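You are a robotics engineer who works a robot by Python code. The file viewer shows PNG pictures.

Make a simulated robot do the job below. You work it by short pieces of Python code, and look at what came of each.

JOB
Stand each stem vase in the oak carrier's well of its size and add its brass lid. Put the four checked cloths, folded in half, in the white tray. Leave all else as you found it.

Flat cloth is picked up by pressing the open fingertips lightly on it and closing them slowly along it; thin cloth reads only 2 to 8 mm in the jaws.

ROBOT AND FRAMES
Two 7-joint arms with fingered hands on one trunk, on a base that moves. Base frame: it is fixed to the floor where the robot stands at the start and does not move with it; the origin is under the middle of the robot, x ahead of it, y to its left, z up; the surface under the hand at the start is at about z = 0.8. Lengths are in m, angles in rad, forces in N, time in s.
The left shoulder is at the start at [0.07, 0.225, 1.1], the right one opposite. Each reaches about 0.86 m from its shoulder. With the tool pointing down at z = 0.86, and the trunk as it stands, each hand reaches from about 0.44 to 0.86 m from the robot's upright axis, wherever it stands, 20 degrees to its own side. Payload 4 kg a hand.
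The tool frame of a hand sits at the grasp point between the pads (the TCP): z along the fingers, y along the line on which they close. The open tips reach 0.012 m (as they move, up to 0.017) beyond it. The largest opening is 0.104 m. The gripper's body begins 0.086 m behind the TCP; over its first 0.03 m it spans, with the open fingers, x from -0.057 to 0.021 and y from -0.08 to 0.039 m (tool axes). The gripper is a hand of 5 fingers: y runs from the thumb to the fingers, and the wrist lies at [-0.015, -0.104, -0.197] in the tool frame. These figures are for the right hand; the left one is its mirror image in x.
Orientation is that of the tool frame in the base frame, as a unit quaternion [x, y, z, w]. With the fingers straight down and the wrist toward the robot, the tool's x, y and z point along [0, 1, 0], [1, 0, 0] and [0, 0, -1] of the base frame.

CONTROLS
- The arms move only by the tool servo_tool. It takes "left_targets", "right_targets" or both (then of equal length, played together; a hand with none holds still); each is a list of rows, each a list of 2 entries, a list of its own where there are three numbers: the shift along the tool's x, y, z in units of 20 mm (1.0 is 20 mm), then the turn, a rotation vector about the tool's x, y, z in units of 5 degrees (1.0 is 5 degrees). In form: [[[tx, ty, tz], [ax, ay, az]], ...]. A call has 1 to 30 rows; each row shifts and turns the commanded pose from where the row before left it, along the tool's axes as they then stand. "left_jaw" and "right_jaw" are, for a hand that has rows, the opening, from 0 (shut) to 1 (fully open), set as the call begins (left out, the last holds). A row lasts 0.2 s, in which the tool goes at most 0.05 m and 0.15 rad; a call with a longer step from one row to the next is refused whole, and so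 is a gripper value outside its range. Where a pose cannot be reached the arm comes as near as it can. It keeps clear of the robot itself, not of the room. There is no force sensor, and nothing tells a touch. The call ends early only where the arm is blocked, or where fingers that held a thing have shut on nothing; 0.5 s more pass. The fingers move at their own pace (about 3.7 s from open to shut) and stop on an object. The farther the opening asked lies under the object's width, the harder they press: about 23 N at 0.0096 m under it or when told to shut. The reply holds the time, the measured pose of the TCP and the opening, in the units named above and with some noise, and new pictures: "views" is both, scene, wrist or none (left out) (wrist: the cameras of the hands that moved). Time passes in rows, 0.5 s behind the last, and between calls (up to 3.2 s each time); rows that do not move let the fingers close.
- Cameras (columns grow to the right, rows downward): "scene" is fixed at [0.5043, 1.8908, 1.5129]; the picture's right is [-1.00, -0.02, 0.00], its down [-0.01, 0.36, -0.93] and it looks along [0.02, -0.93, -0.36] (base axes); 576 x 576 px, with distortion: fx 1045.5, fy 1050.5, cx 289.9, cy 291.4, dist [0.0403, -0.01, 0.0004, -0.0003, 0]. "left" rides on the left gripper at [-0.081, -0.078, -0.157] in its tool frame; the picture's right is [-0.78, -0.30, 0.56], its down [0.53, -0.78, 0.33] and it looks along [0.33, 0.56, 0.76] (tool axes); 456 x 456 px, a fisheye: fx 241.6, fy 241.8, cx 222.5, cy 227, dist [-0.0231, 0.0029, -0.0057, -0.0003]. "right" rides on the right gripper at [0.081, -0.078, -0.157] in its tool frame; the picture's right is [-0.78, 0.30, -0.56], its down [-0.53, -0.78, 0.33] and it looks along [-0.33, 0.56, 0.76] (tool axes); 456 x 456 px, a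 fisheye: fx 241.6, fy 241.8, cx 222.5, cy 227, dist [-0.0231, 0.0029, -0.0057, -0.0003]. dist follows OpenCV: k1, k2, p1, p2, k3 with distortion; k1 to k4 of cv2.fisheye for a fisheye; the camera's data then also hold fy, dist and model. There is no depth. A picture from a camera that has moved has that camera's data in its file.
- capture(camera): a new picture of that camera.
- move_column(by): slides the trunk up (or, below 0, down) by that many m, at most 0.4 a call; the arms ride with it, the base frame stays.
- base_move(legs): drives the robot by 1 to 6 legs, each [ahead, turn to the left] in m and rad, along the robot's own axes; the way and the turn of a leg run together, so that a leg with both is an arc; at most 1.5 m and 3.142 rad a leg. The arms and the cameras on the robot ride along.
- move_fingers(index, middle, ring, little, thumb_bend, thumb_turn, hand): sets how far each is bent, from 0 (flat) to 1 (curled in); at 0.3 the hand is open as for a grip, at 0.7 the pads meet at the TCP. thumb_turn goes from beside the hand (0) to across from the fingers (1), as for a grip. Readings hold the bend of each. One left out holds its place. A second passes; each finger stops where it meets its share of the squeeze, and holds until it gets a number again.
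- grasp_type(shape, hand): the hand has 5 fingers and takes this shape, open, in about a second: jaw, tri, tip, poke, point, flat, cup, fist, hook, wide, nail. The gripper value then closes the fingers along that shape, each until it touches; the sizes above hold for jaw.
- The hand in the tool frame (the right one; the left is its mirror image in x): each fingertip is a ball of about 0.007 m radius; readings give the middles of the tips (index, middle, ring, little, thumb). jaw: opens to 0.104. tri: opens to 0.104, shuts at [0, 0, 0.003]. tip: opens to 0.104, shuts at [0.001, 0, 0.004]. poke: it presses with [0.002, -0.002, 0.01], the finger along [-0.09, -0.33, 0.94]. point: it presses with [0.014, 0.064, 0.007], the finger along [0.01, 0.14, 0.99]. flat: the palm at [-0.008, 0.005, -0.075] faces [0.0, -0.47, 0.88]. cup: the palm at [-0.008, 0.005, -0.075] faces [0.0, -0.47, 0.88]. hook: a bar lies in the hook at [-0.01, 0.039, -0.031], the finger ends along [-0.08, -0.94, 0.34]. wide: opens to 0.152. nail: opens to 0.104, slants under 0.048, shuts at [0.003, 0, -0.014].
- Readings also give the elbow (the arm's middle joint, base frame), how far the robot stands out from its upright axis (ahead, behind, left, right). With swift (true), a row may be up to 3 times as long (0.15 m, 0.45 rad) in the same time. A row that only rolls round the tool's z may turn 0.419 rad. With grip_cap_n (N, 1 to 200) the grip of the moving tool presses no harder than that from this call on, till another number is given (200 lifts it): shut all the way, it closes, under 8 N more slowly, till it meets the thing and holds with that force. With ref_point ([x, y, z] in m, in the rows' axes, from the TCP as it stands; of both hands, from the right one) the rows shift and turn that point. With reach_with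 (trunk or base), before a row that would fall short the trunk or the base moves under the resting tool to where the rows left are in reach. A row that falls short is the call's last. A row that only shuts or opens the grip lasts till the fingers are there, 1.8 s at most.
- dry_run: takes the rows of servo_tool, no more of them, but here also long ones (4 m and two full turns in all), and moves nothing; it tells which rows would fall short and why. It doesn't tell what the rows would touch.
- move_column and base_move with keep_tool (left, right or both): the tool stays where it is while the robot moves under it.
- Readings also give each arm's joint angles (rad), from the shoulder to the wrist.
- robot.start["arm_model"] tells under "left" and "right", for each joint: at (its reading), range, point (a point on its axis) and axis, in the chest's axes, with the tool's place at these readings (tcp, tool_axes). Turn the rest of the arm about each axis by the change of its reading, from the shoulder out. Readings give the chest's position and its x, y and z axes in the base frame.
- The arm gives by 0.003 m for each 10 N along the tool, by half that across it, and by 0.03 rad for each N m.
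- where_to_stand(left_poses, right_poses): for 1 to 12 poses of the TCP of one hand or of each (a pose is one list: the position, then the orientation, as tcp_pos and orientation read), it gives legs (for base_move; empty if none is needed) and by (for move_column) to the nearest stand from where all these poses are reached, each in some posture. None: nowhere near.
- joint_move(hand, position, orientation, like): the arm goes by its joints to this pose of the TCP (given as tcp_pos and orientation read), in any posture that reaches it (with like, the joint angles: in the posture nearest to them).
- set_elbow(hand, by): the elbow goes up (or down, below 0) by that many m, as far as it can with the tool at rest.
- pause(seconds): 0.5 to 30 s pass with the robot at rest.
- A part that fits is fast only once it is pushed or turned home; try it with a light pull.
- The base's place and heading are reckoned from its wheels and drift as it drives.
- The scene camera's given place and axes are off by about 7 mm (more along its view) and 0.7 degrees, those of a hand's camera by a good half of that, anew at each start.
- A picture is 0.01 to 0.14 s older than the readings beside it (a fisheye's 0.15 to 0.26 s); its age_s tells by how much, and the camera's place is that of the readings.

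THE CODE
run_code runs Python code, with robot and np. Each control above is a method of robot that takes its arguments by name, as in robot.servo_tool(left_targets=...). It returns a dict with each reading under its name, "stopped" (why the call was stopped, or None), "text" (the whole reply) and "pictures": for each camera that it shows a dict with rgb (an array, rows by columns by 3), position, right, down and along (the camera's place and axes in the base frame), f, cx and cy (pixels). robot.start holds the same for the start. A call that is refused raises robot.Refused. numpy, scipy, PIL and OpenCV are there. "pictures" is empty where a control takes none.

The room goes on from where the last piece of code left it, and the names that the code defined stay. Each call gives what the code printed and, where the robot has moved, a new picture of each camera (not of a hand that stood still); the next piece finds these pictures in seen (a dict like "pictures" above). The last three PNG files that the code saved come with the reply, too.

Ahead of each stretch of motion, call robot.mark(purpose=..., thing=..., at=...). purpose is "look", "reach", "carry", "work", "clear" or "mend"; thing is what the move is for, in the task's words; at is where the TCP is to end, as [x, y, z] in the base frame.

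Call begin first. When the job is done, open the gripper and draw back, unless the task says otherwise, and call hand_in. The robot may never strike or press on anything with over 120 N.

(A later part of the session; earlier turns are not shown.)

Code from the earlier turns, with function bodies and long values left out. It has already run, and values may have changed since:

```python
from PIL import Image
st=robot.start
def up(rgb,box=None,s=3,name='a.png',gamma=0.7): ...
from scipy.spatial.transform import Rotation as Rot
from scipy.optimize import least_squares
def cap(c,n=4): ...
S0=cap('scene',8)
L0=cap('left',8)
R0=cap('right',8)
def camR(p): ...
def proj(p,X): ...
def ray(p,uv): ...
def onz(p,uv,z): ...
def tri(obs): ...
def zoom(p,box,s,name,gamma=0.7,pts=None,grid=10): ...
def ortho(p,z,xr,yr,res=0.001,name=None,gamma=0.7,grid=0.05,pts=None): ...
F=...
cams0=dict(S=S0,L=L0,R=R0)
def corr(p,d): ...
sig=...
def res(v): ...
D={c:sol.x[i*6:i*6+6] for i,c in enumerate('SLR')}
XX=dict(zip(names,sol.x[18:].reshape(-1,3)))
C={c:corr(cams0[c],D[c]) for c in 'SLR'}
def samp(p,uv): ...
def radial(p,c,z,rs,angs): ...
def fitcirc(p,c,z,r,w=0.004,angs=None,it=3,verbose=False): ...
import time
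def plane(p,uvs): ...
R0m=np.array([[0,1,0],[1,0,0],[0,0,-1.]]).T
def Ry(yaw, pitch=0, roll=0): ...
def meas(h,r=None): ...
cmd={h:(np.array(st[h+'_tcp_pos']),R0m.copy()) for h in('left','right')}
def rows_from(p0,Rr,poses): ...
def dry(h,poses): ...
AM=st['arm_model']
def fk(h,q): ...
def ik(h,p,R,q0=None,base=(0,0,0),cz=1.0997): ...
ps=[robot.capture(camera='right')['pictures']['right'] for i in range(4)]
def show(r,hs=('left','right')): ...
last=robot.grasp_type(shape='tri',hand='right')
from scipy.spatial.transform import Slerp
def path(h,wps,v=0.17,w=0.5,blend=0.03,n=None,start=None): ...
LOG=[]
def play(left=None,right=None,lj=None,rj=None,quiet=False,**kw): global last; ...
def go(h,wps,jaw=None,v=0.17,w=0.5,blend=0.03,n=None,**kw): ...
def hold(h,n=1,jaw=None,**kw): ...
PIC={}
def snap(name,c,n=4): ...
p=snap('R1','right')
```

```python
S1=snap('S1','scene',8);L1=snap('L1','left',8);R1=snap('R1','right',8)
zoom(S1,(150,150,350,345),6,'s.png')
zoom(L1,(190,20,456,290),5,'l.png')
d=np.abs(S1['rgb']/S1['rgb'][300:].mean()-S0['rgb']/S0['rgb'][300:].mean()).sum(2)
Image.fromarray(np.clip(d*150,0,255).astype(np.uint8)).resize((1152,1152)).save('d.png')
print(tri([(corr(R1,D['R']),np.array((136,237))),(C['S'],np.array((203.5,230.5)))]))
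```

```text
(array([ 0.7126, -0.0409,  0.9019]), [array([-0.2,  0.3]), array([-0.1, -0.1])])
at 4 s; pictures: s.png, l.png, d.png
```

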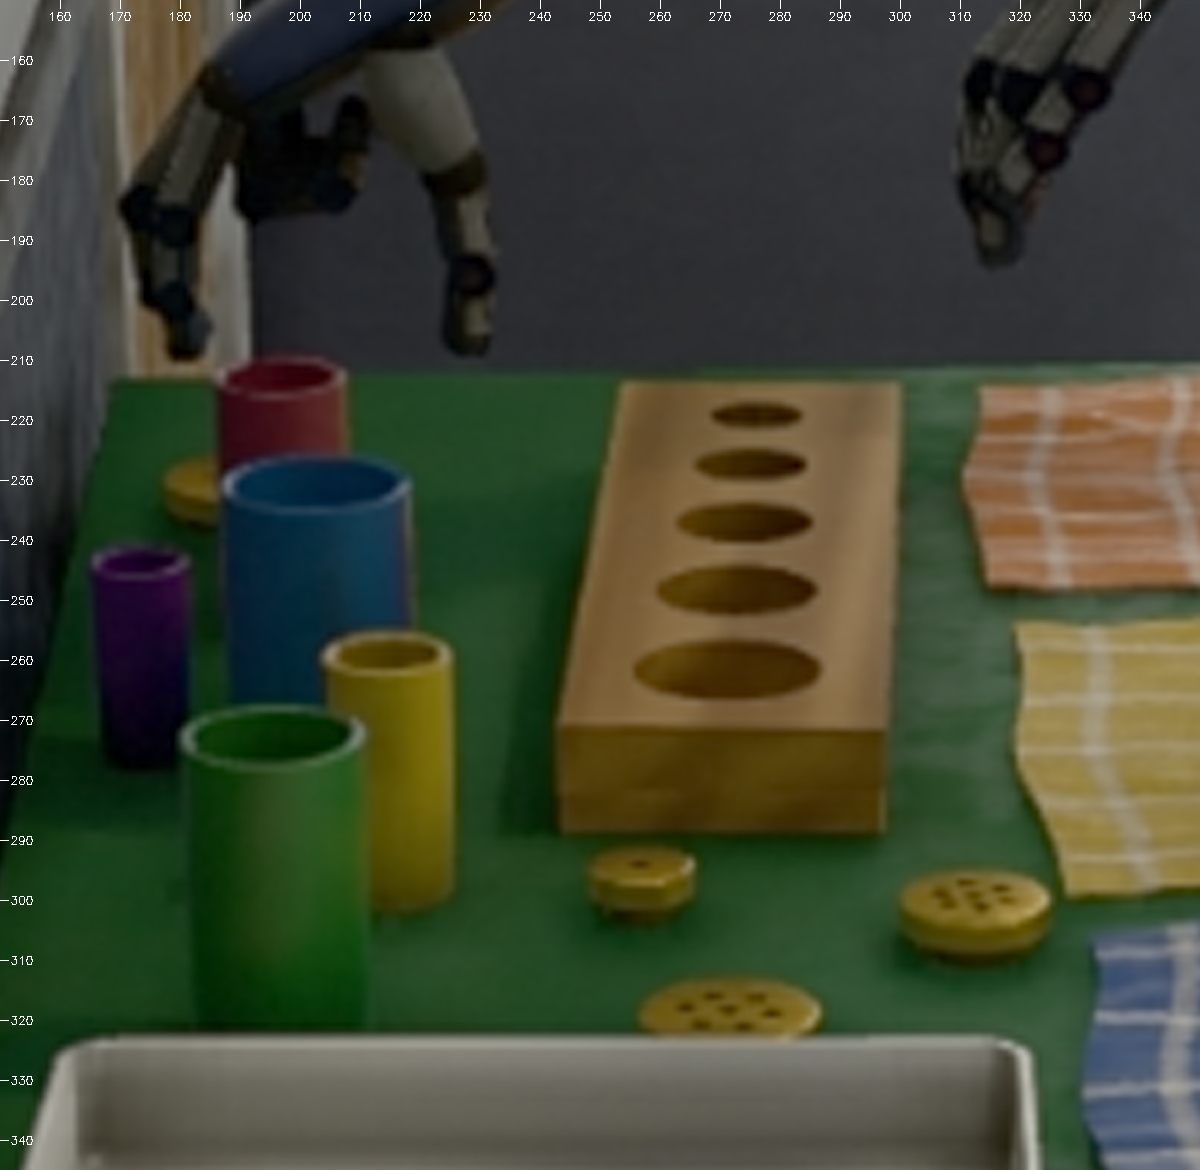

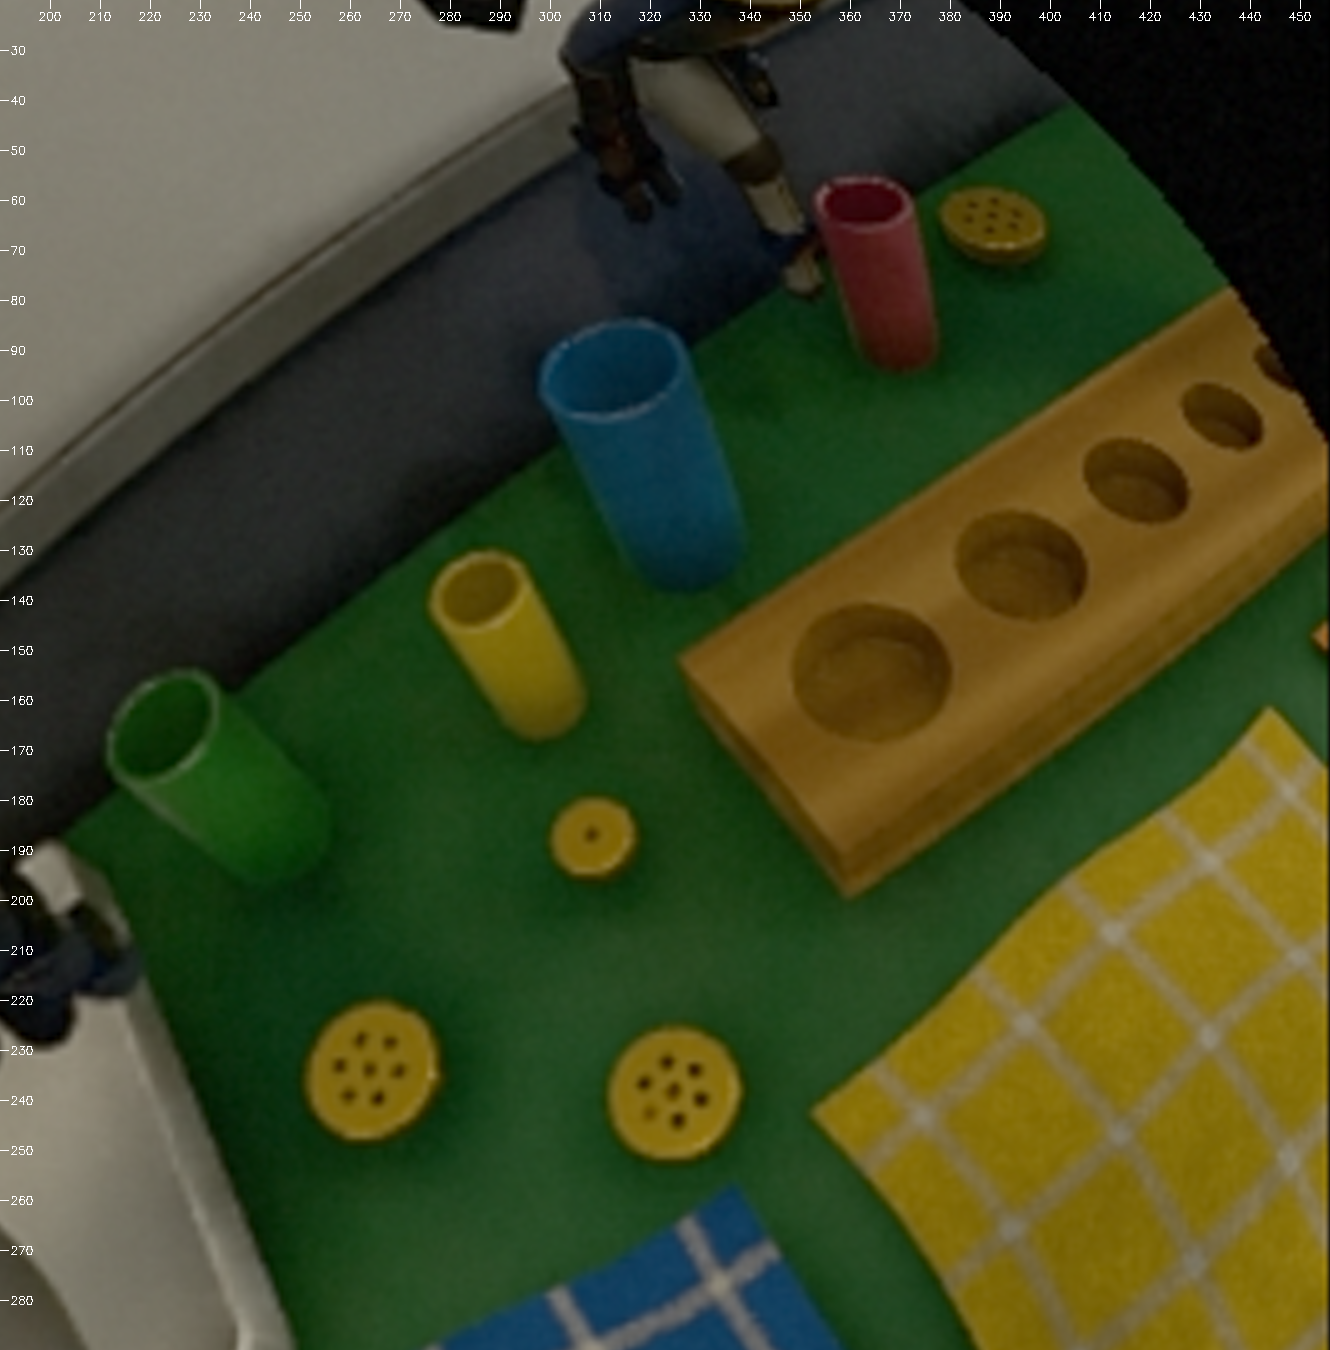

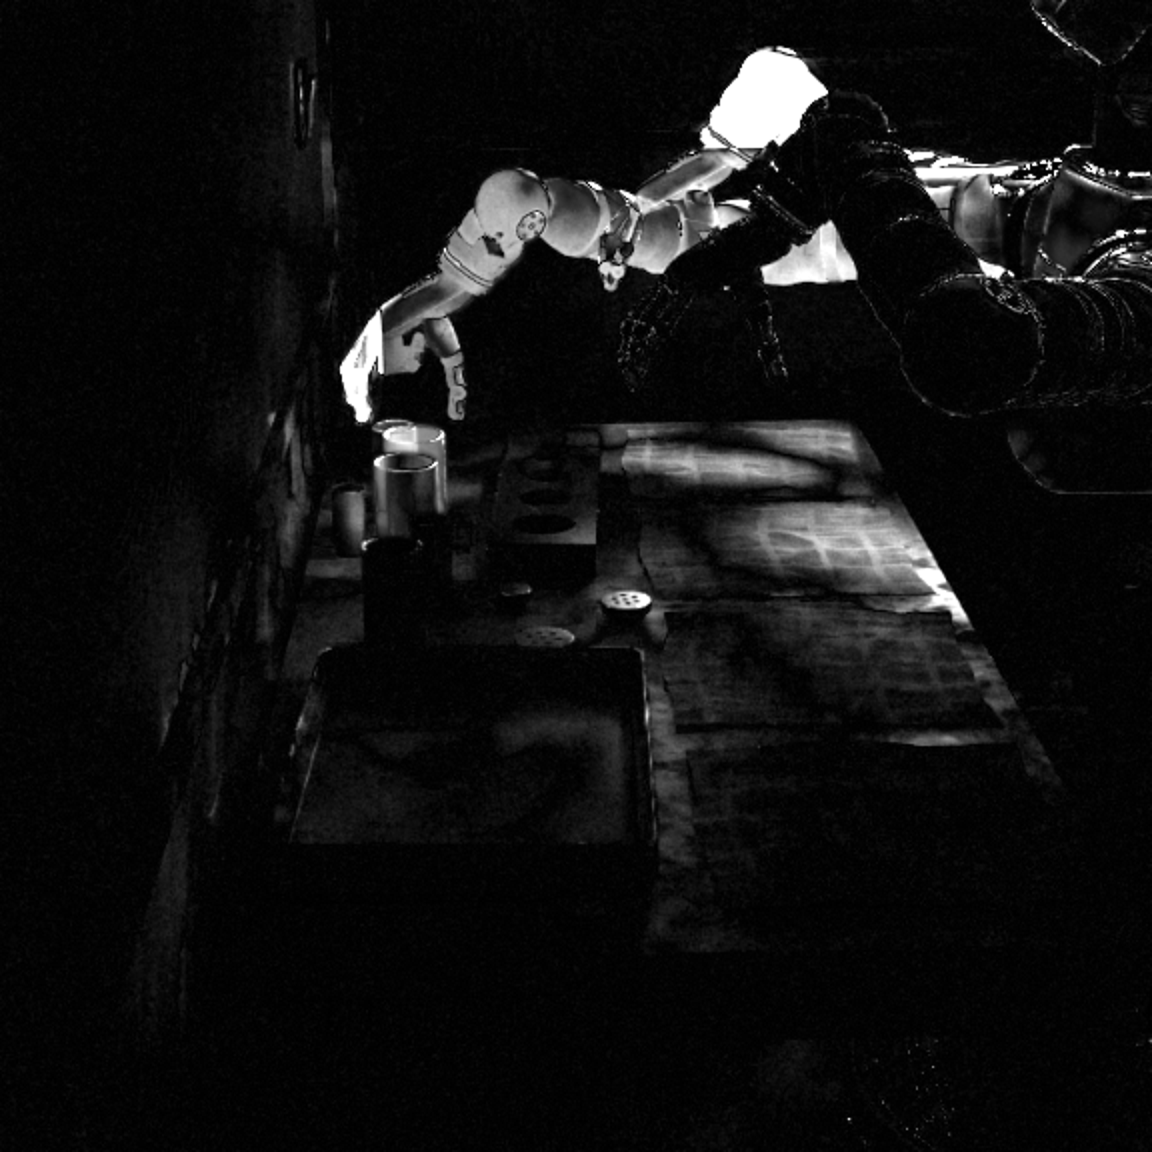

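```python
from scipy.ndimage import gaussian_filter1d
DD=dict(scene=D['S'].copy(),left=D['L'].copy(),right=D['R'].copy())
def cc(p): return corr(p,DD[p['cam']]+p.get('dd',0))
def basis(a):
    a=np.array(a,float);a/=np.linalg.norm(a);e1=np.array([1.,0,0]);e1-=a*(e1@a);e1/=np.linalg.norm(e1);return e1,np.cross(a,e1),a
def circ(c,r,angs,a=(0,0,1)):
    e1,e2,_=basis(a);return np.array(c)+r*(np.outer(np.cos(angs),e1)+np.outer(np.sin(angs),e2))
def silh(campos,b,a,r,ts,side):
    a=np.array(a,float);a/=np.linalg.norm(a);d=campos-b;d=d-a*(d@a);L=np.linalg.norm(d);u=d/L;w=np.cross(a,u)
    c=r/L;n=c*u+side*np.sqrt(1-c*c)*w
    return b+np.outer(ts,a)+r*n
def find_edges(p,uv,nrm,w=2.5,mode='edge',sg=0.5):
    ts=np.arange(-w-1.5,w+1.501,0.1)
    P=uv[:,None,:]+nrm[:,None,:]*ts[None,:,None]
    I=samp(p,P.reshape(-1,2)).reshape(len(uv),len(ts),3)
    if mode=='edge': g=np.linalg.norm(gaussian_filter1d(I,sg*10,axis=1,order=1,mode='nearest'),axis=2)*10
    elif mode=='ridge': g=-gaussian_filter1d(I.sum(2),sg*16,axis=1,order=2,mode='nearest',truncate=6)*100
    elif mode=='chroma':
        J=I/(I.sum(2,keepdims=True)+10)*150;g=np.linalg.norm(gaussian_filter1d(J,sg*10,axis=1,order=1,mode='nearest'),axis=2)*10
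    gg=g[:,15:-15];k=gg.argmax(1);ok=(k>0)&(k<gg.shape[1]-1)
    return uv+nrm*ts[15:-15][k][:,None],ok,gg.max(1)
def infov(p,uv):
    ok=(uv>2).all(1)&(uv<p['rgb'].shape[0]-3).all(1)
    if p['model']=='fisheye': ok&=np.hypot(uv[:,0]-p['cx'],uv[:,1]-p['cy'])<248
    return ok
def normals(uv):
    t=np.gradient(uv,axis=0);t/=np.linalg.norm(t,axis=1)[:,None];return np.c_[t[:,1],-t[:,0]]
class Fit:
    """model: dict of named vectors; curves: (picture, fn(model,campos)->Nx3, mode, sigma px)"""
    def __init__(s,M): s.M={k:np.array(v,float) for k,v in M.items()};s.cur=[];s.pri=[];s.pts=[]
    def add(s,p,fn,mode='edge',sig=1.0,thr=1.5,tag=''): s.cur.append(dict(p=p,fn=fn,mode=mode,sig=sig,thr=thr,tag=tag))
    def cam(s,p,M):
        d=M.get('D'+p['cam'],DD[p['cam']])+M.get('dd%d'%id(p),p.get('dd',0));return corr(p,d)
    def extract(s,w):
        for c in s.cur:
            q=s.cam(c['p'],s.M);uv=proj(q,c['fn'](s.M,q['position']));n=normals(uv)
            m,ok,g=find_edges(c['p'],uv,n,w,c['mode']);c.update(m=m,n=n,ok=ok&(g>c['thr'])&infov(c['p'],m))
    def resid(s,M,split=False):
        r=[];cs={}
        for c in s.cur:
            if id(c['p']) not in cs: cs[id(c['p'])]=s.cam(c['p'],M)
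            q=cs[id(c['p'])];uv=proj(q,c['fn'](M,q['position']));e=((uv-c['m'])*c['n']).sum(1)[c['ok']]
            if split: r.append(e)
            else: r.append(np.sign(e)*np.sqrt(0.16*np.log1p(e*e/0.16))/c['sig'])
        if split: return r
        for p,fn,uv,sg in s.pts: r.append((proj(s.cam(p,M),fn(M))[0]-uv)/sg)
        for f in s.pri: r.append(np.atleast_1d(f(M)))
        return np.concatenate(r)
    def solve(s,free=None,ws=(3,2,1.5)):
        free=free or list(s.M);ix=np.cumsum([0]+[s.M[k].size for k in free])
        def un(v):
            M=dict(s.M)
            for i,k in enumerate(free): M[k]=v[ix[i]:ix[i+1]]
            return M
        for w in ws:
            s.extract(w)
            sol=least_squares(lambda v:s.resid(un(v)),np.concatenate([s.M[k].ravel() for k in free]),x_scale=0.001,max_nfev=25,diff_step=None)
            s.M=un(sol.x)
        try:
            sd=np.sqrt(np.diag(np.linalg.inv(sol.jac.T@sol.jac)));s.sd={k:sd[ix[i]:ix[i+1]] for i,k in enumerate(free)}
        except Exception: s.sd=None
        return s.M
    def report(s):
        for c,e in zip(s.cur,s.resid(s.M,True)):
            print(c['tag'],len(e),'/',len(c['ok']),'med %.2f mad %.2f'%(np.median(e),np.median(np.abs(e))) if len(e) else '')
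    def draw(s,p,name,box=None,sc=None,gamma=0.6):
        q=s.cam(p,s.M);pts=np.vstack([proj(q,c['fn'](s.M,q['position'])) for c in s.cur if c['p'] is p])
        if box is None: box=np.r_[pts.min(0)-15,pts.max(0)+15]
        sc=sc or min(12,1100/max(box[2]-box[0],box[3]-box[1]))
        return zoom(p,box,sc,name,gamma,pts=pts,grid=20)
A60=np.radians(np.arange(0,360,6))
VN=['blue','green','pink','yellow','purple']
M={'Dscene':DD['scene'],'Dleft':DD['left'],'Dright':DD['right'],'zc':[0.8381],'zt':[0.802]}
for i,r in enumerate((.0305,.027,.0232,.0197,.0162)): M['w%d'%(i+1)]=np.r_[XX['w%d'%(i+1)][:2],r]
for n,r in zip(VN,(.029,.0255,.0218,.0182,.0148)): M[n]=np.r_[XX[n],r]
M['blue0']=M['blue'][:2].copy()
M['blue'][:2]=[0.716,-0.042]
for k in('c1','c2','c3','c4'): M[k]=XX[k][:2]
for k in XX:
    if k[0]=='l' or (len(k)==2 and k[0] in 'yobr'): M[k]=XX[k]
def well_fn(k): return lambda M,cp:circ([M[k][0],M[k][1],M['zc'][0]],M[k][2],A60)
def rim_fn(k,xy=None,angs=A60): return lambda M,cp:circ([*M[xy or k][:2],M[k][2]],M[k][3]-0.0013,angs)
def side_fn(k,side,t0=0.01,t1=0.05,xy=None): return lambda M,cp:silh(cp,np.array([*M[xy or k][:2],M[k][2]]),(0,0,-1),M[k][3],np.linspace(t0,t1,14),side)
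def edge_fn(a,b): return lambda M,cp:np.c_[np.outer(1-np.linspace(.05,.95,25),M[a])+np.outer(np.linspace(.05,.95,25),M[b]),np.full(25,M['zc'][0])]
# first pull the right camera in with hand-picked points
G=Fit(M)
for n in F:
    for c,uv in F[n].items():
        p=cams0[c]
        if n[0]=='w' or n[0]=='c': fn=(lambda n:lambda M:[*M[n][:2],M['zc'][0]])(n)
        elif n=='blue': fn=lambda M:[*M['blue0'],M['blue'][2]]
        else: fn=(lambda n:lambda M:M[n][:3])(n)
        G.pts.append((p,fn,np.array(uv),0.8 if len(n)==2 and n[0] in 'yobr' else 0.5))
for n,uv in(('c1',(45.3,293.3)),('c3',(299.5,392.8)),('c4',(281.7,447.5))): G.pts.append((R1,(lambda n:lambda M:[*M[n][:2],M['zc'][0]])(n),np.array(uv),0.7))
for p,n,uv in((R1,'blue',(136.3,237.3)),(R1,'yellow',(27.8,211.7)),(R1,'purple',(170.3,211)),(S1,'blue',(202.8,230.7)),(L1,'blue',(312.8,93.6))): G.pts.append((p,(lambda n:lambda M:M[n][:3])(n),np.array(uv),0.8))
SIG=dict(scene=sig['S'],left=np.array([.002,.002,.003,.004,.004,.004]),right=np.array([.002,.002,.003,.004,.004,.004]))
for c in SIG: G.pri.append((lambda c:lambda M:M['D'+c]/SIG[c])(c))
G.pri.append(lambda M:np.array([M[k][2]-M['zt'][0]-0.002 for k in M if len(k)==2 and k[0] in 'yobr'])/0.002)
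G.pri.append(lambda M:np.array([M[k][2]-M['lA'][2] for k in('lB','lC','lD')])/0.0004)
G.pri.append(lambda M:np.array([M[k][-1]-M0[k][-1] for k in VN+['w1','w2','w3','w4','w5']])/0.002)
M0=dict(G.M)
G.solve(ws=(3,))
for nm,p,ws in(('L0',L0,(1,2,3,4)),('R0',R0,(1,2,3,4,5)),('R1',R1,(1,2,3,4,5)),('S0',S0,(1,2,3,4,5))):
    for i in ws: G.add(p,well_fn('w%d'%i),sig=1.2 if nm!='S0' else 2.5,tag=nm+' w%d'%i)
for nm,p,vs in(('L0',L0,VN),('R0',R0,VN[:4]),('S0',S0,['green','yellow','purple'])):
    for n in vs: G.add(p,rim_fn(n,'blue0' if n=='blue' else None),'ridge',2.5,tag=nm+' rim '+n)
for nm,p,vs in(('L1',L1,['blue']),('S1',S1,['blue','pink']),('R1',R1,['blue','yellow','purple'])):
    for n in vs: G.add(p,rim_fn(n),'ridge',2,tag=nm+' rim '+n)
for nm,p,vs in(('L1',L1,['blue','pink','yellow','green']),('L0',L0,['purple']),('R0',R0,['green','yellow','pink']),('R1',R1,['blue','yellow']),('S1',S1,['purple','green'])):
    for n in vs:
        for sd in(-1,1): G.add(p,side_fn(n,sd),sig=1.2,tag=nm+' side '+n)
t=time.time();G.solve(ws=(2.5,1.5));print(time.time()-t)
for k in G.M: print(k,G.M[k],np.round(G.sd[k]*1000,1))
G.report()
G.draw(R1,'r.png');G.draw(L1,'l.png');G.draw(S1,'s.png')
```

```text
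27.7129807472229
Dscene [-0.0055 -0.0027  0.0072 -0.0008 -0.0006  0.0027] [3.3 2.8 4.2 1.2 1.6 2.5]
Dleft [ 0.0002 -0.0012 -0.0021  0.0013 -0.0003  0.    ] [1.6 1.5 1.9 2.3 2.4 1.8]
Dright [-0.0024  0.0005 -0.0007 -0.006   0.0048  0.0013] [1.5 1.5 1.9 1.4 1.6 1. ]
zc [0.8406] [1.8]
zt [0.8045] [2.]
w1 [ 0.5802 -0.0434  0.0309] [1.7 1.5 0.1]
w2 [ 0.5797 -0.1245  0.0274] [1.7 1.6 0.2]
w3 [ 0.5794 -0.1988  0.0239] [1.8 1.6 0.2]
w4 [ 0.579  -0.2661  0.0204] [1.8 1.6 0.2]
w5 [ 0.5788 -0.3264  0.0169] [1.8 1.6 0.2]
blue [ 0.7095 -0.0398  0.9095  0.0299] [1.7 1.6 2.  0.2]
green [0.7027 0.189  0.9011 0.0263] [1.7 1.6 1.9 0.4]
pink [ 0.7395 -0.2046  0.8912  0.0227] [1.9 1.6 2.  0.3]
yellow [0.6811 0.0593 0.8812 0.0192] [1.7 1.5 1.9 0.2]
purple [ 0.7719 -0.0601  0.8715  0.0156] [1.8 1.6 2.  0.3]
blue0 [ 0.7107 -0.11  ] [1.9 1.7]
c1 [0.6323 0.0112] [1.8 1.6]
c2 [0.5282 0.0108] [1.8 1.8]
c3 [ 0.6301 -0.3679] [2.  1.9]
c4 [ 0.5263 -0.3679] [1.9 1.8]
lA [0.6033 0.078  0.8201] [1.8 1.7 1.9]
lB [0.5002 0.1036 0.8201] [1.8 1.7 1.9]
lC [0.572  0.1962 0.8201] [1.8 1.8 1.9]
lD [ 0.7658 -0.3163  0.8201] [2.4 2.  1.9]
y1 [ 0.4854 -0.184   0.8084] [2.  2.  2.3]
y2 [0.4714 0.0662 0.8058] [2.  2.1 2.3]
o1 [ 0.495  -0.2287  0.8074] [2.1 2.1 2.3]
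b1 [0.4635 0.101  0.8066] [2.  2.  2.3]
b2 [0.2013 0.0982 0.8063] [2.2 2.  2.4]
b3 [0.1975 0.3451 0.8055] [2.2 2.3 2.2]
y3 [0.2096 0.0523 0.8061] [2.2 2.1 2.4]
y4 [ 0.2243 -0.1968  0.8056] [2.2 2.  2.4]
o2 [ 0.233  -0.2302  0.8062] [2.2 2.  2.4]
o3 [ 0.2334 -0.4824  0.8065] [2.4 3.1 2.6]
r1 [0.4353 0.6427 0.8062] [2.1 3.1 2.2]
r2 [0.1756 0.6289 0.8079] [2.2 3.  2.2]
r3 [0.1924 0.3793 0.8067] [2.2 2.4 2.2]
L0 w1 60 / 60 med -0.00 mad 0.10
L0 w2 60 / 60 med -0.00 mad 0.10
L0 w3 60 / 60 med -0.05 mad 0.09
L0 w4 37 / 60 med -0.01 mad 0.10
R0 w1 60 / 60 med 0.00 mad 0.10
R0 w2 60 / 60 med 0.01 mad 0.10
R0 w3 60 / 60 med 0.00 mad 0.10
R0 w4 60 / 60 med -0.00 mad 0.10
R0 w5 60 / 60 med -0.00 mad 0.10
R1 w1 60 / 60 med 0.01 mad 0.12
R1 w2 60 / 60 med 0.02 mad 0.11
R1 w3 60 / 60 med 0.09 mad 0.09
R1 w4 60 / 60 med 0.01 mad 0.09
R1 w5 60 / 60 med 0.05 mad 0.10
S0 w1 60 / 60 med -0.10 mad 0.10
S0 w2 60 / 60 med -0.10 mad 0.10
S0 w3 60 / 60 med -0.10 mad 0.10
S0 w4 60 / 60 med -0.10 mad 0.10
S0 w5 60 / 60 med -0.10 mad 0.10
L0 rim blue 60 / 60 med -0.08 mad 0.19
L0 rim green 60 / 60 med 0.01 mad 0.11
L0 rim pink 60 / 60 med 0.00 mad 0.10
L0 rim yellow 60 / 60 med 0.01 mad 0.20
L0 rim purple 60 / 60 med 0.10 mad 0.11
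R0 rim blue 60 / 60 med 0.04 mad 0.32
R0 rim green 28 / 60 med 0.05 mad 0.10
R0 rim pink 60 / 60 med 0.01 mad 0.10
R0 rim yellow 60 / 60 med 0.01 mad 0.10
S0 rim green 60 / 60 med -0.00 mad 0.10
S0 rim yellow 60 / 60 med -0.04 mad 0.10
S0 rim purple 60 / 60 med 0.09 mad 0.11
L1 rim blue 60 / 60 med -0.09 mad 0.50
S1 rim blue 10 / 60 med 0.24 mad 1.16
S1 rim pink 59 / 60 med -0.01 mad 0.18
R1 rim blue 60 / 60 med 0.18 mad 0.29
R1 rim yellow 60 / 60 med 0.11 mad 0.39
R1 rim purple 55 / 60 med -0.00 mad 0.12
L1 side blue 14 / 14 med 0.71 mad 0.71
L1 side blue 14 / 14 med 0.73 mad 0.73
L1 side pink 14 / 14 med -0.00 mad 0.10
L1 side pink 14 / 14 med 0.27 mad 0.27
L1 side yellow 14 / 14 med -0.01 mad 0.09
L1 side yellow 14 / 14 med 0.10 mad 0.10
L1 side green 14 / 14 med -0.10 mad 0.15
L1 side green 14 / 14 med 0.36 mad 0.36
L0 side purple 14 / 14 med 0.65 mad 0.65
L0 side purple 13 / 14 med -0.21 mad 0.21
R0 side green 14 / 14 med -0.01 mad 0.35
R0 side green 4 / 14 med 0.29 mad 0.29
R0 side yellow 14 / 14 med -0.01 mad 0.11
R0 side yellow 14 / 14 med 0.05 mad 0.10
R0 side pink 14 / 14 med -0.06 mad 0.10
R0 side pink 14 / 14 med -0.18 mad 0.18
R1 side blue 14 / 14 med -0.17 mad 0.27
R1 side blue 10 / 14 med -0.31 mad 0.31
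R1 side yellow 14 / 14 med -0.01 mad 0.09
R1 side yellow 14 / 14 med -0.09 mad 0.10
S1 side purple 14 / 14 med 0.55 mad 0.55
S1 side purple 14 / 14 med 0.23 mad 0.23
S1 side green 14 / 14 med 0.45 mad 0.45
S1 side green 14 / 14 med -0.54 mad 0.54
at 4 s; pictures: r.png, l.png, s.png
```

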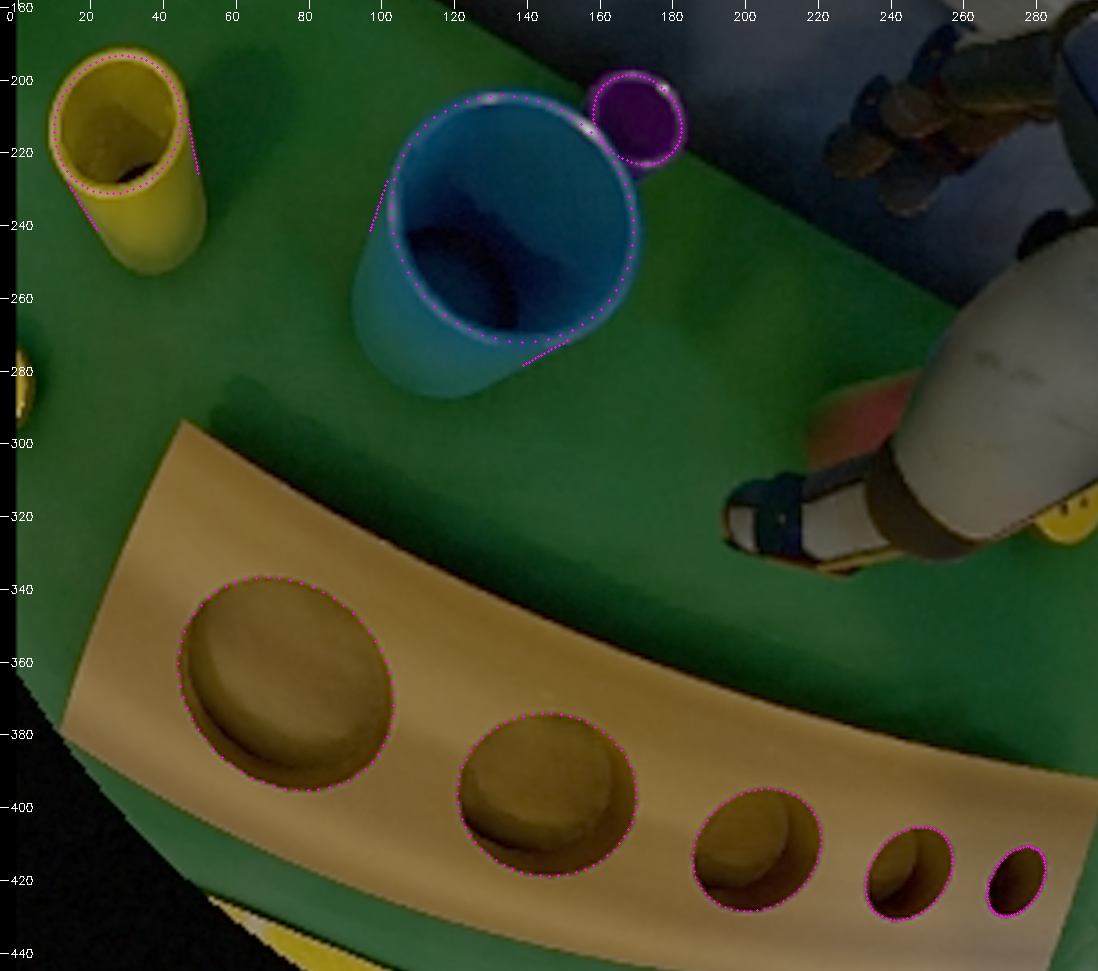

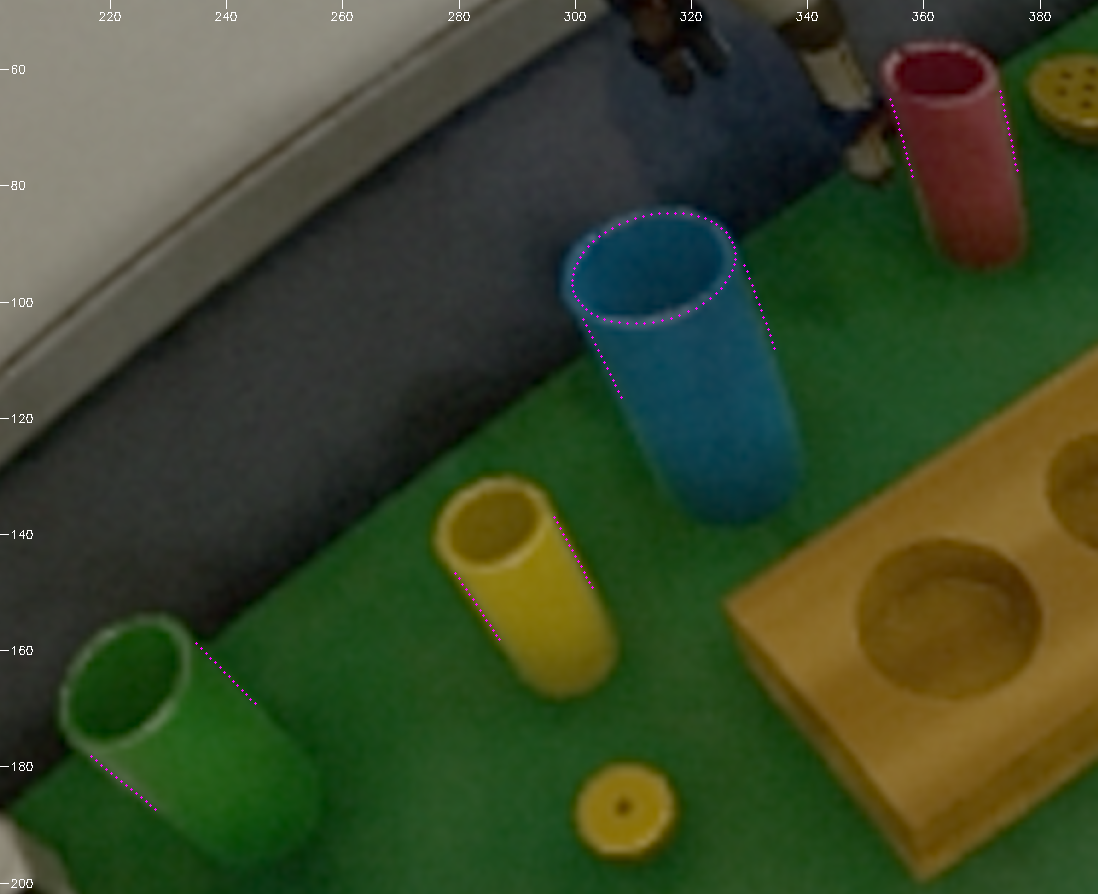

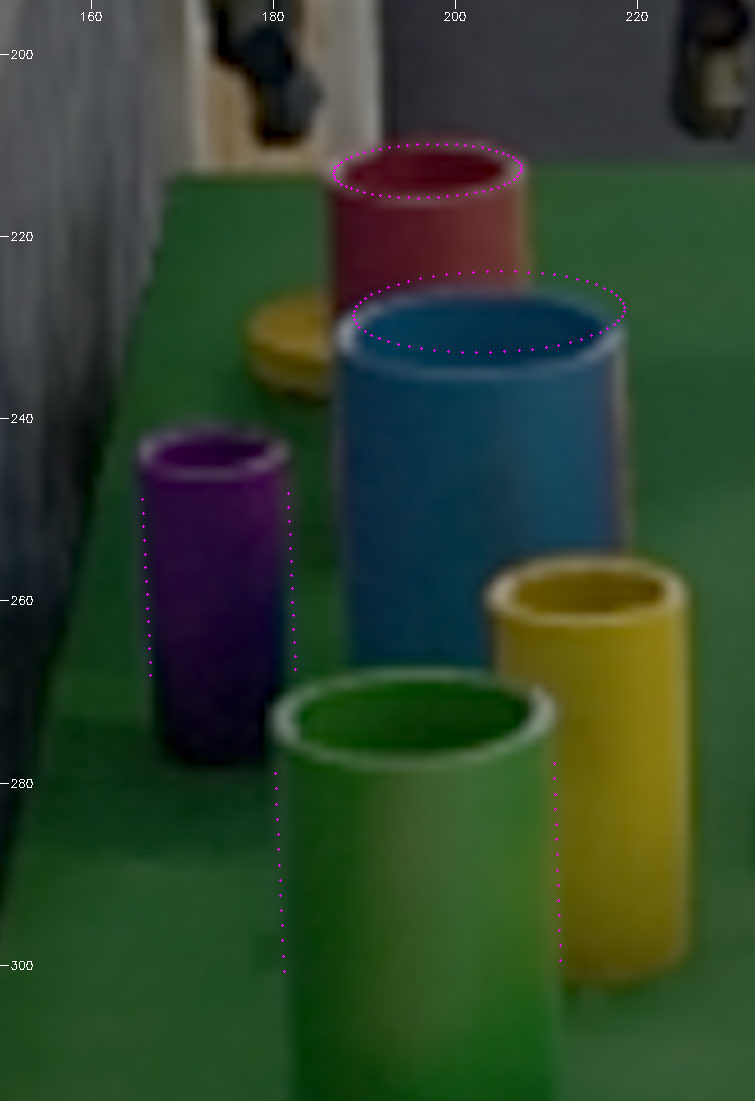

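```python
print(S1['age_s'],L1['age_s'],R1['age_s'])
last=robot.pause(seconds=0.5);show(last)
S2=snap('S2','scene',8);L2=snap('L2','left',8);R2=snap('R2','right',8)
print(S2['age_s'],L2['age_s'],R2['age_s'])
Image.fromarray(np.hstack([zoom(p,(160,200,240,300),7,None) for p in(S1,S2)])).save('s.png')
Image.fromarray(np.hstack([zoom(p,(70,180,200,310),5,None) for p in(R1,R2)])).save('r.png')
Image.fromarray(np.hstack([zoom(p,(280,70,360,150),7,None) for p in(L1,L2)])).save('l.png')
```

```text
0.065 0.178 0.193
t 4.8 stopped None chest [0.0002, 0.0001, 1.099]
left tcp [0.4321 0.1828 1.0504] err mm [ 0.2  0.1 -0.1] rot err deg [0. 0. 0.] gap 0.1037 bend [0.3, 0.3, 0.3, 0.3, 0.3, 0.97]
   tips [[-0.0054, 0.0577, 0.0035], [0.012, 0.0587, 0.004], [0.0286, 0.0603, -0.0005], [0.0431, 0.0568, -0.0192], [-0.0002, -0.0586, 0.0019]] elbow [0.265, 0.486, 1.152]
right tcp [ 0.7129 -0.1089  0.9353] err mm [0.4 0.1 0.3] rot err deg [0. 0. 0.] gap 0.0777 bend [0.41, 0.41, 0.95, 0.96, 0.4, 0.99]
   tips [[0.0088, 0.0447, 0.0043], [-0.0093, 0.0455, 0.0041], [-0.025, -0.0063, -0.055], [-0.0362, -0.0085, -0.0622], [0.0003, -0.0462, 0.0032]] elbow [0.383, -0.323, 1.054]
0.109 0.189 0.204
at 5 s; pictures: scene, s.png, r.png, l.png
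```

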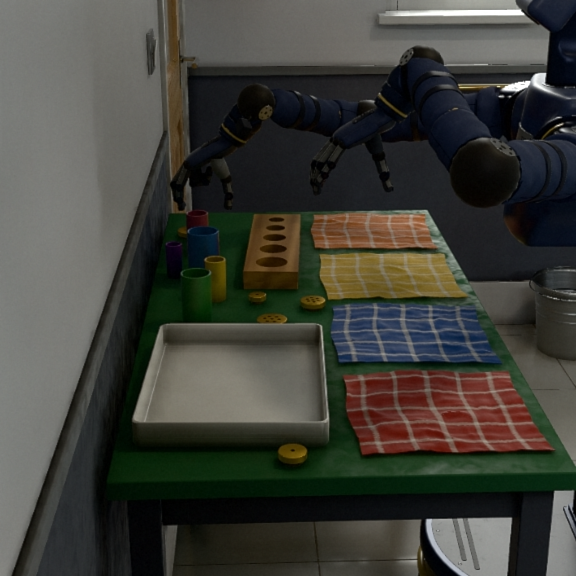

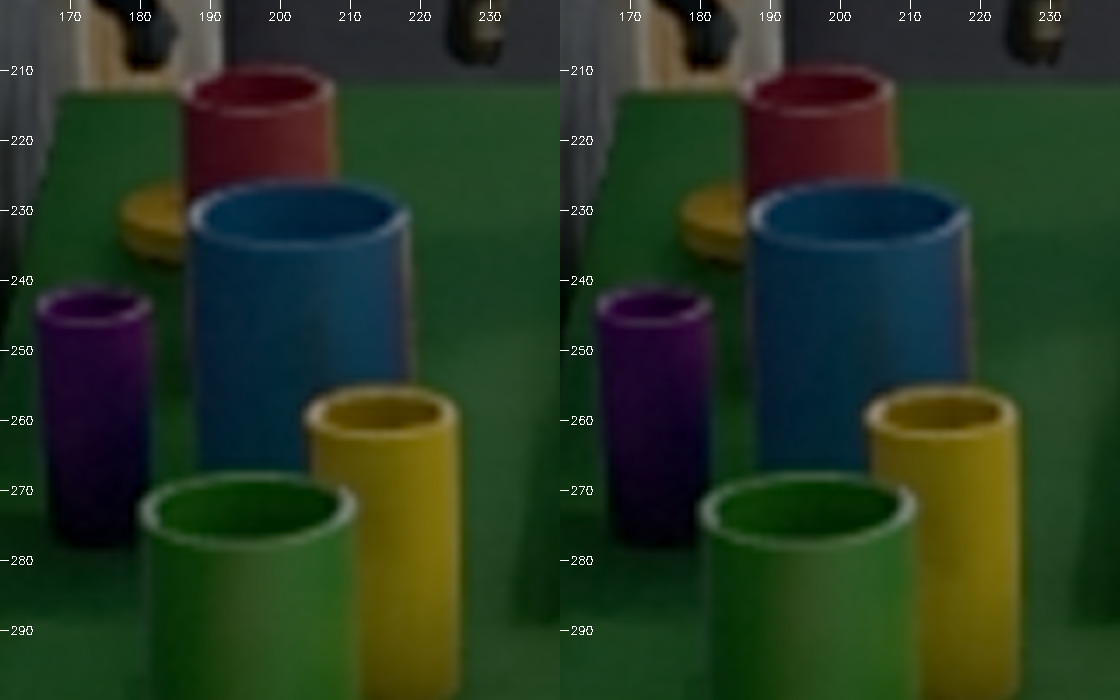

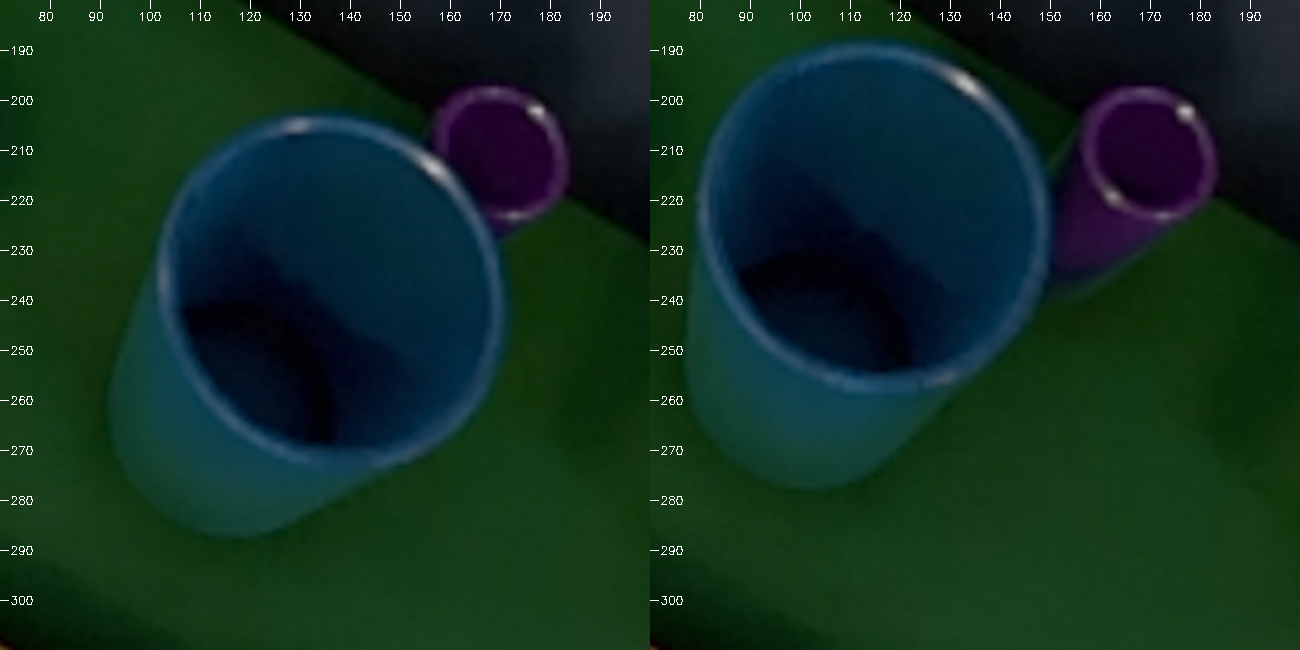

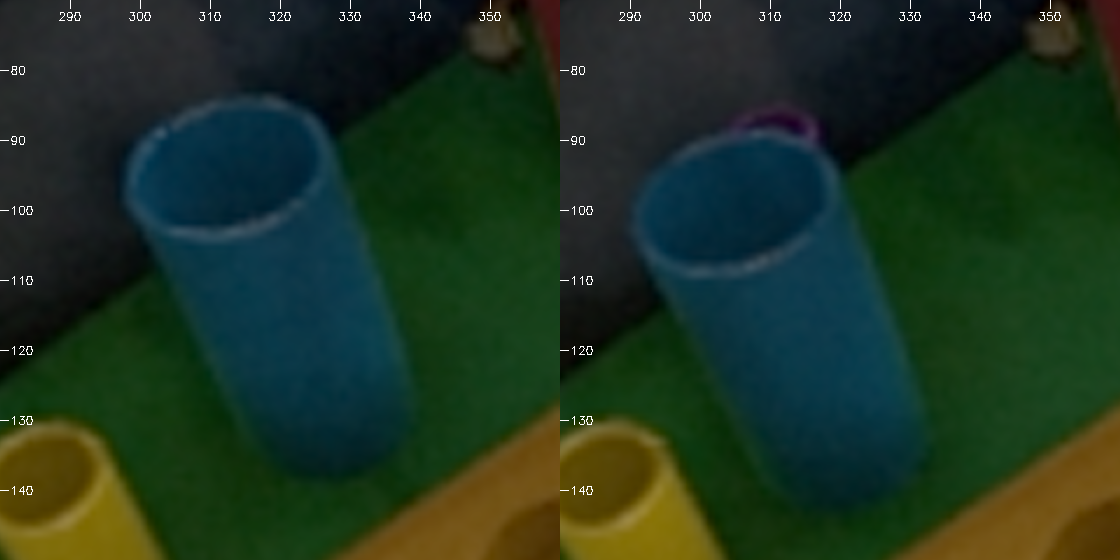

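```python
rep={id(S1):S2,id(L1):L2,id(R1):R2}
for c in G.cur: c['p']=rep.get(id(c['p']),c['p'])
G.pts=[(rep.get(id(p),p),fn,uv,sg) for p,fn,uv,sg in G.pts if not (id(p) in (id(L1),id(R1)) and abs(uv[0]-136.3)*abs(uv[0]-312.8)<1e-6)]
q=G.cam(R2,G.M);G.M['blue'][:2]=onz(q,[(115,223.5)],G.M['blue'][2])[0][:2]
G.pri=G.pri+[lambda M:M['dd%d'%id(R2)]/np.array([.0005]*3+[.0015]*3)];G.M['dd%d'%id(R2)]=np.zeros(6)
G.solve(ws=(2.5,1.5))
for k in G.M:
    if not(len(k)==2 and k[0] in 'yobr'): print(k,G.M[k],np.round(G.sd[k]*1000,1))
def tips_world(h,r):
    p,R=meas(h,r);return p+np.array(r[h+'_fingertips'])@R.T
T=tips_world('right',last)
a=zoom(S2,(160,170,250,220),10,None,0.5,pts=proj(G.cam(S2,G.M),T))
b=zoom(L2,(290,35,380,85),10,None,0.5,pts=proj(G.cam(L2,G.M),T))
Image.fromarray(np.vstack([a,b])).save('s.png')
zoom(R2,(170,170,320,350),6,'r.png',0.5,pts=proj(G.cam(R2,G.M),T))
G.draw(R2,'r2.png')
```

```text
Dscene [-0.004  -0.0014  0.0048 -0.0005 -0.0016  0.0006] [3.6 2.8 5.  1.2 1.8 2.6]
Dleft [-0.0001 -0.0011 -0.0021  0.0003 -0.0005 -0.0014] [1.6 1.5 1.9 2.4 2.4 1.9]
Dright [-0.0019  0.0005 -0.0001 -0.0045  0.0041 -0.0003] [1.6 1.6 1.9 1.7 1.9 1.5]
zc [0.8399] [1.9]
zt [0.8041] [2.1]
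w1 [ 0.5807 -0.0434  0.031 ] [1.8 1.6 0.2]
w2 [ 0.5804 -0.1245  0.0274] [1.8 1.6 0.2]
w3 [ 0.5803 -0.1989  0.0239] [1.9 1.7 0.2]
w4 [ 0.5801 -0.2663  0.0204] [1.9 1.7 0.2]
w5 [ 0.58   -0.3266  0.0169] [1.9 1.8 0.2]
blue [ 0.7104 -0.0185  0.9101  0.0297] [1.9 1.6 2.  0.2]
green [0.7032 0.19   0.9003 0.0264] [1.8 1.7 2.  0.4]
pink [ 0.7409 -0.2044  0.8904  0.0227] [2.1 1.7 2.1 0.3]
yellow [0.6816 0.0599 0.8804 0.0192] [1.8 1.6 2.  0.2]
purple [ 0.7729 -0.0596  0.8706  0.0156] [2.  1.7 2.1 0.3]
blue0 [ 0.7109 -0.1093] [2.  1.7]
c1 [0.6329 0.0115] [1.9 1.6]
c2 [0.5286 0.0109] [1.9 1.8]
c3 [ 0.6314 -0.3682] [2.1 2. ]
c4 [ 0.5275 -0.3684] [2. 2.]
lA [0.6037 0.0785 0.8194] [1.9 1.7 2. ]
lB [0.5005 0.104  0.8193] [1.8 1.7 2. ]
lC [0.5721 0.197  0.8194] [1.9 1.8 2. ]
lD [ 0.7673 -0.3162  0.8194] [2.6 2.2 2.1]
dd140345299915328 [-0.0004 -0.0001 -0.0002  0.0002 -0.0009  0.0004] [0.4 0.5 0.5 1.3 1.3 1.1]
at 5 s; pictures: s.png, r.png, r2.png
```

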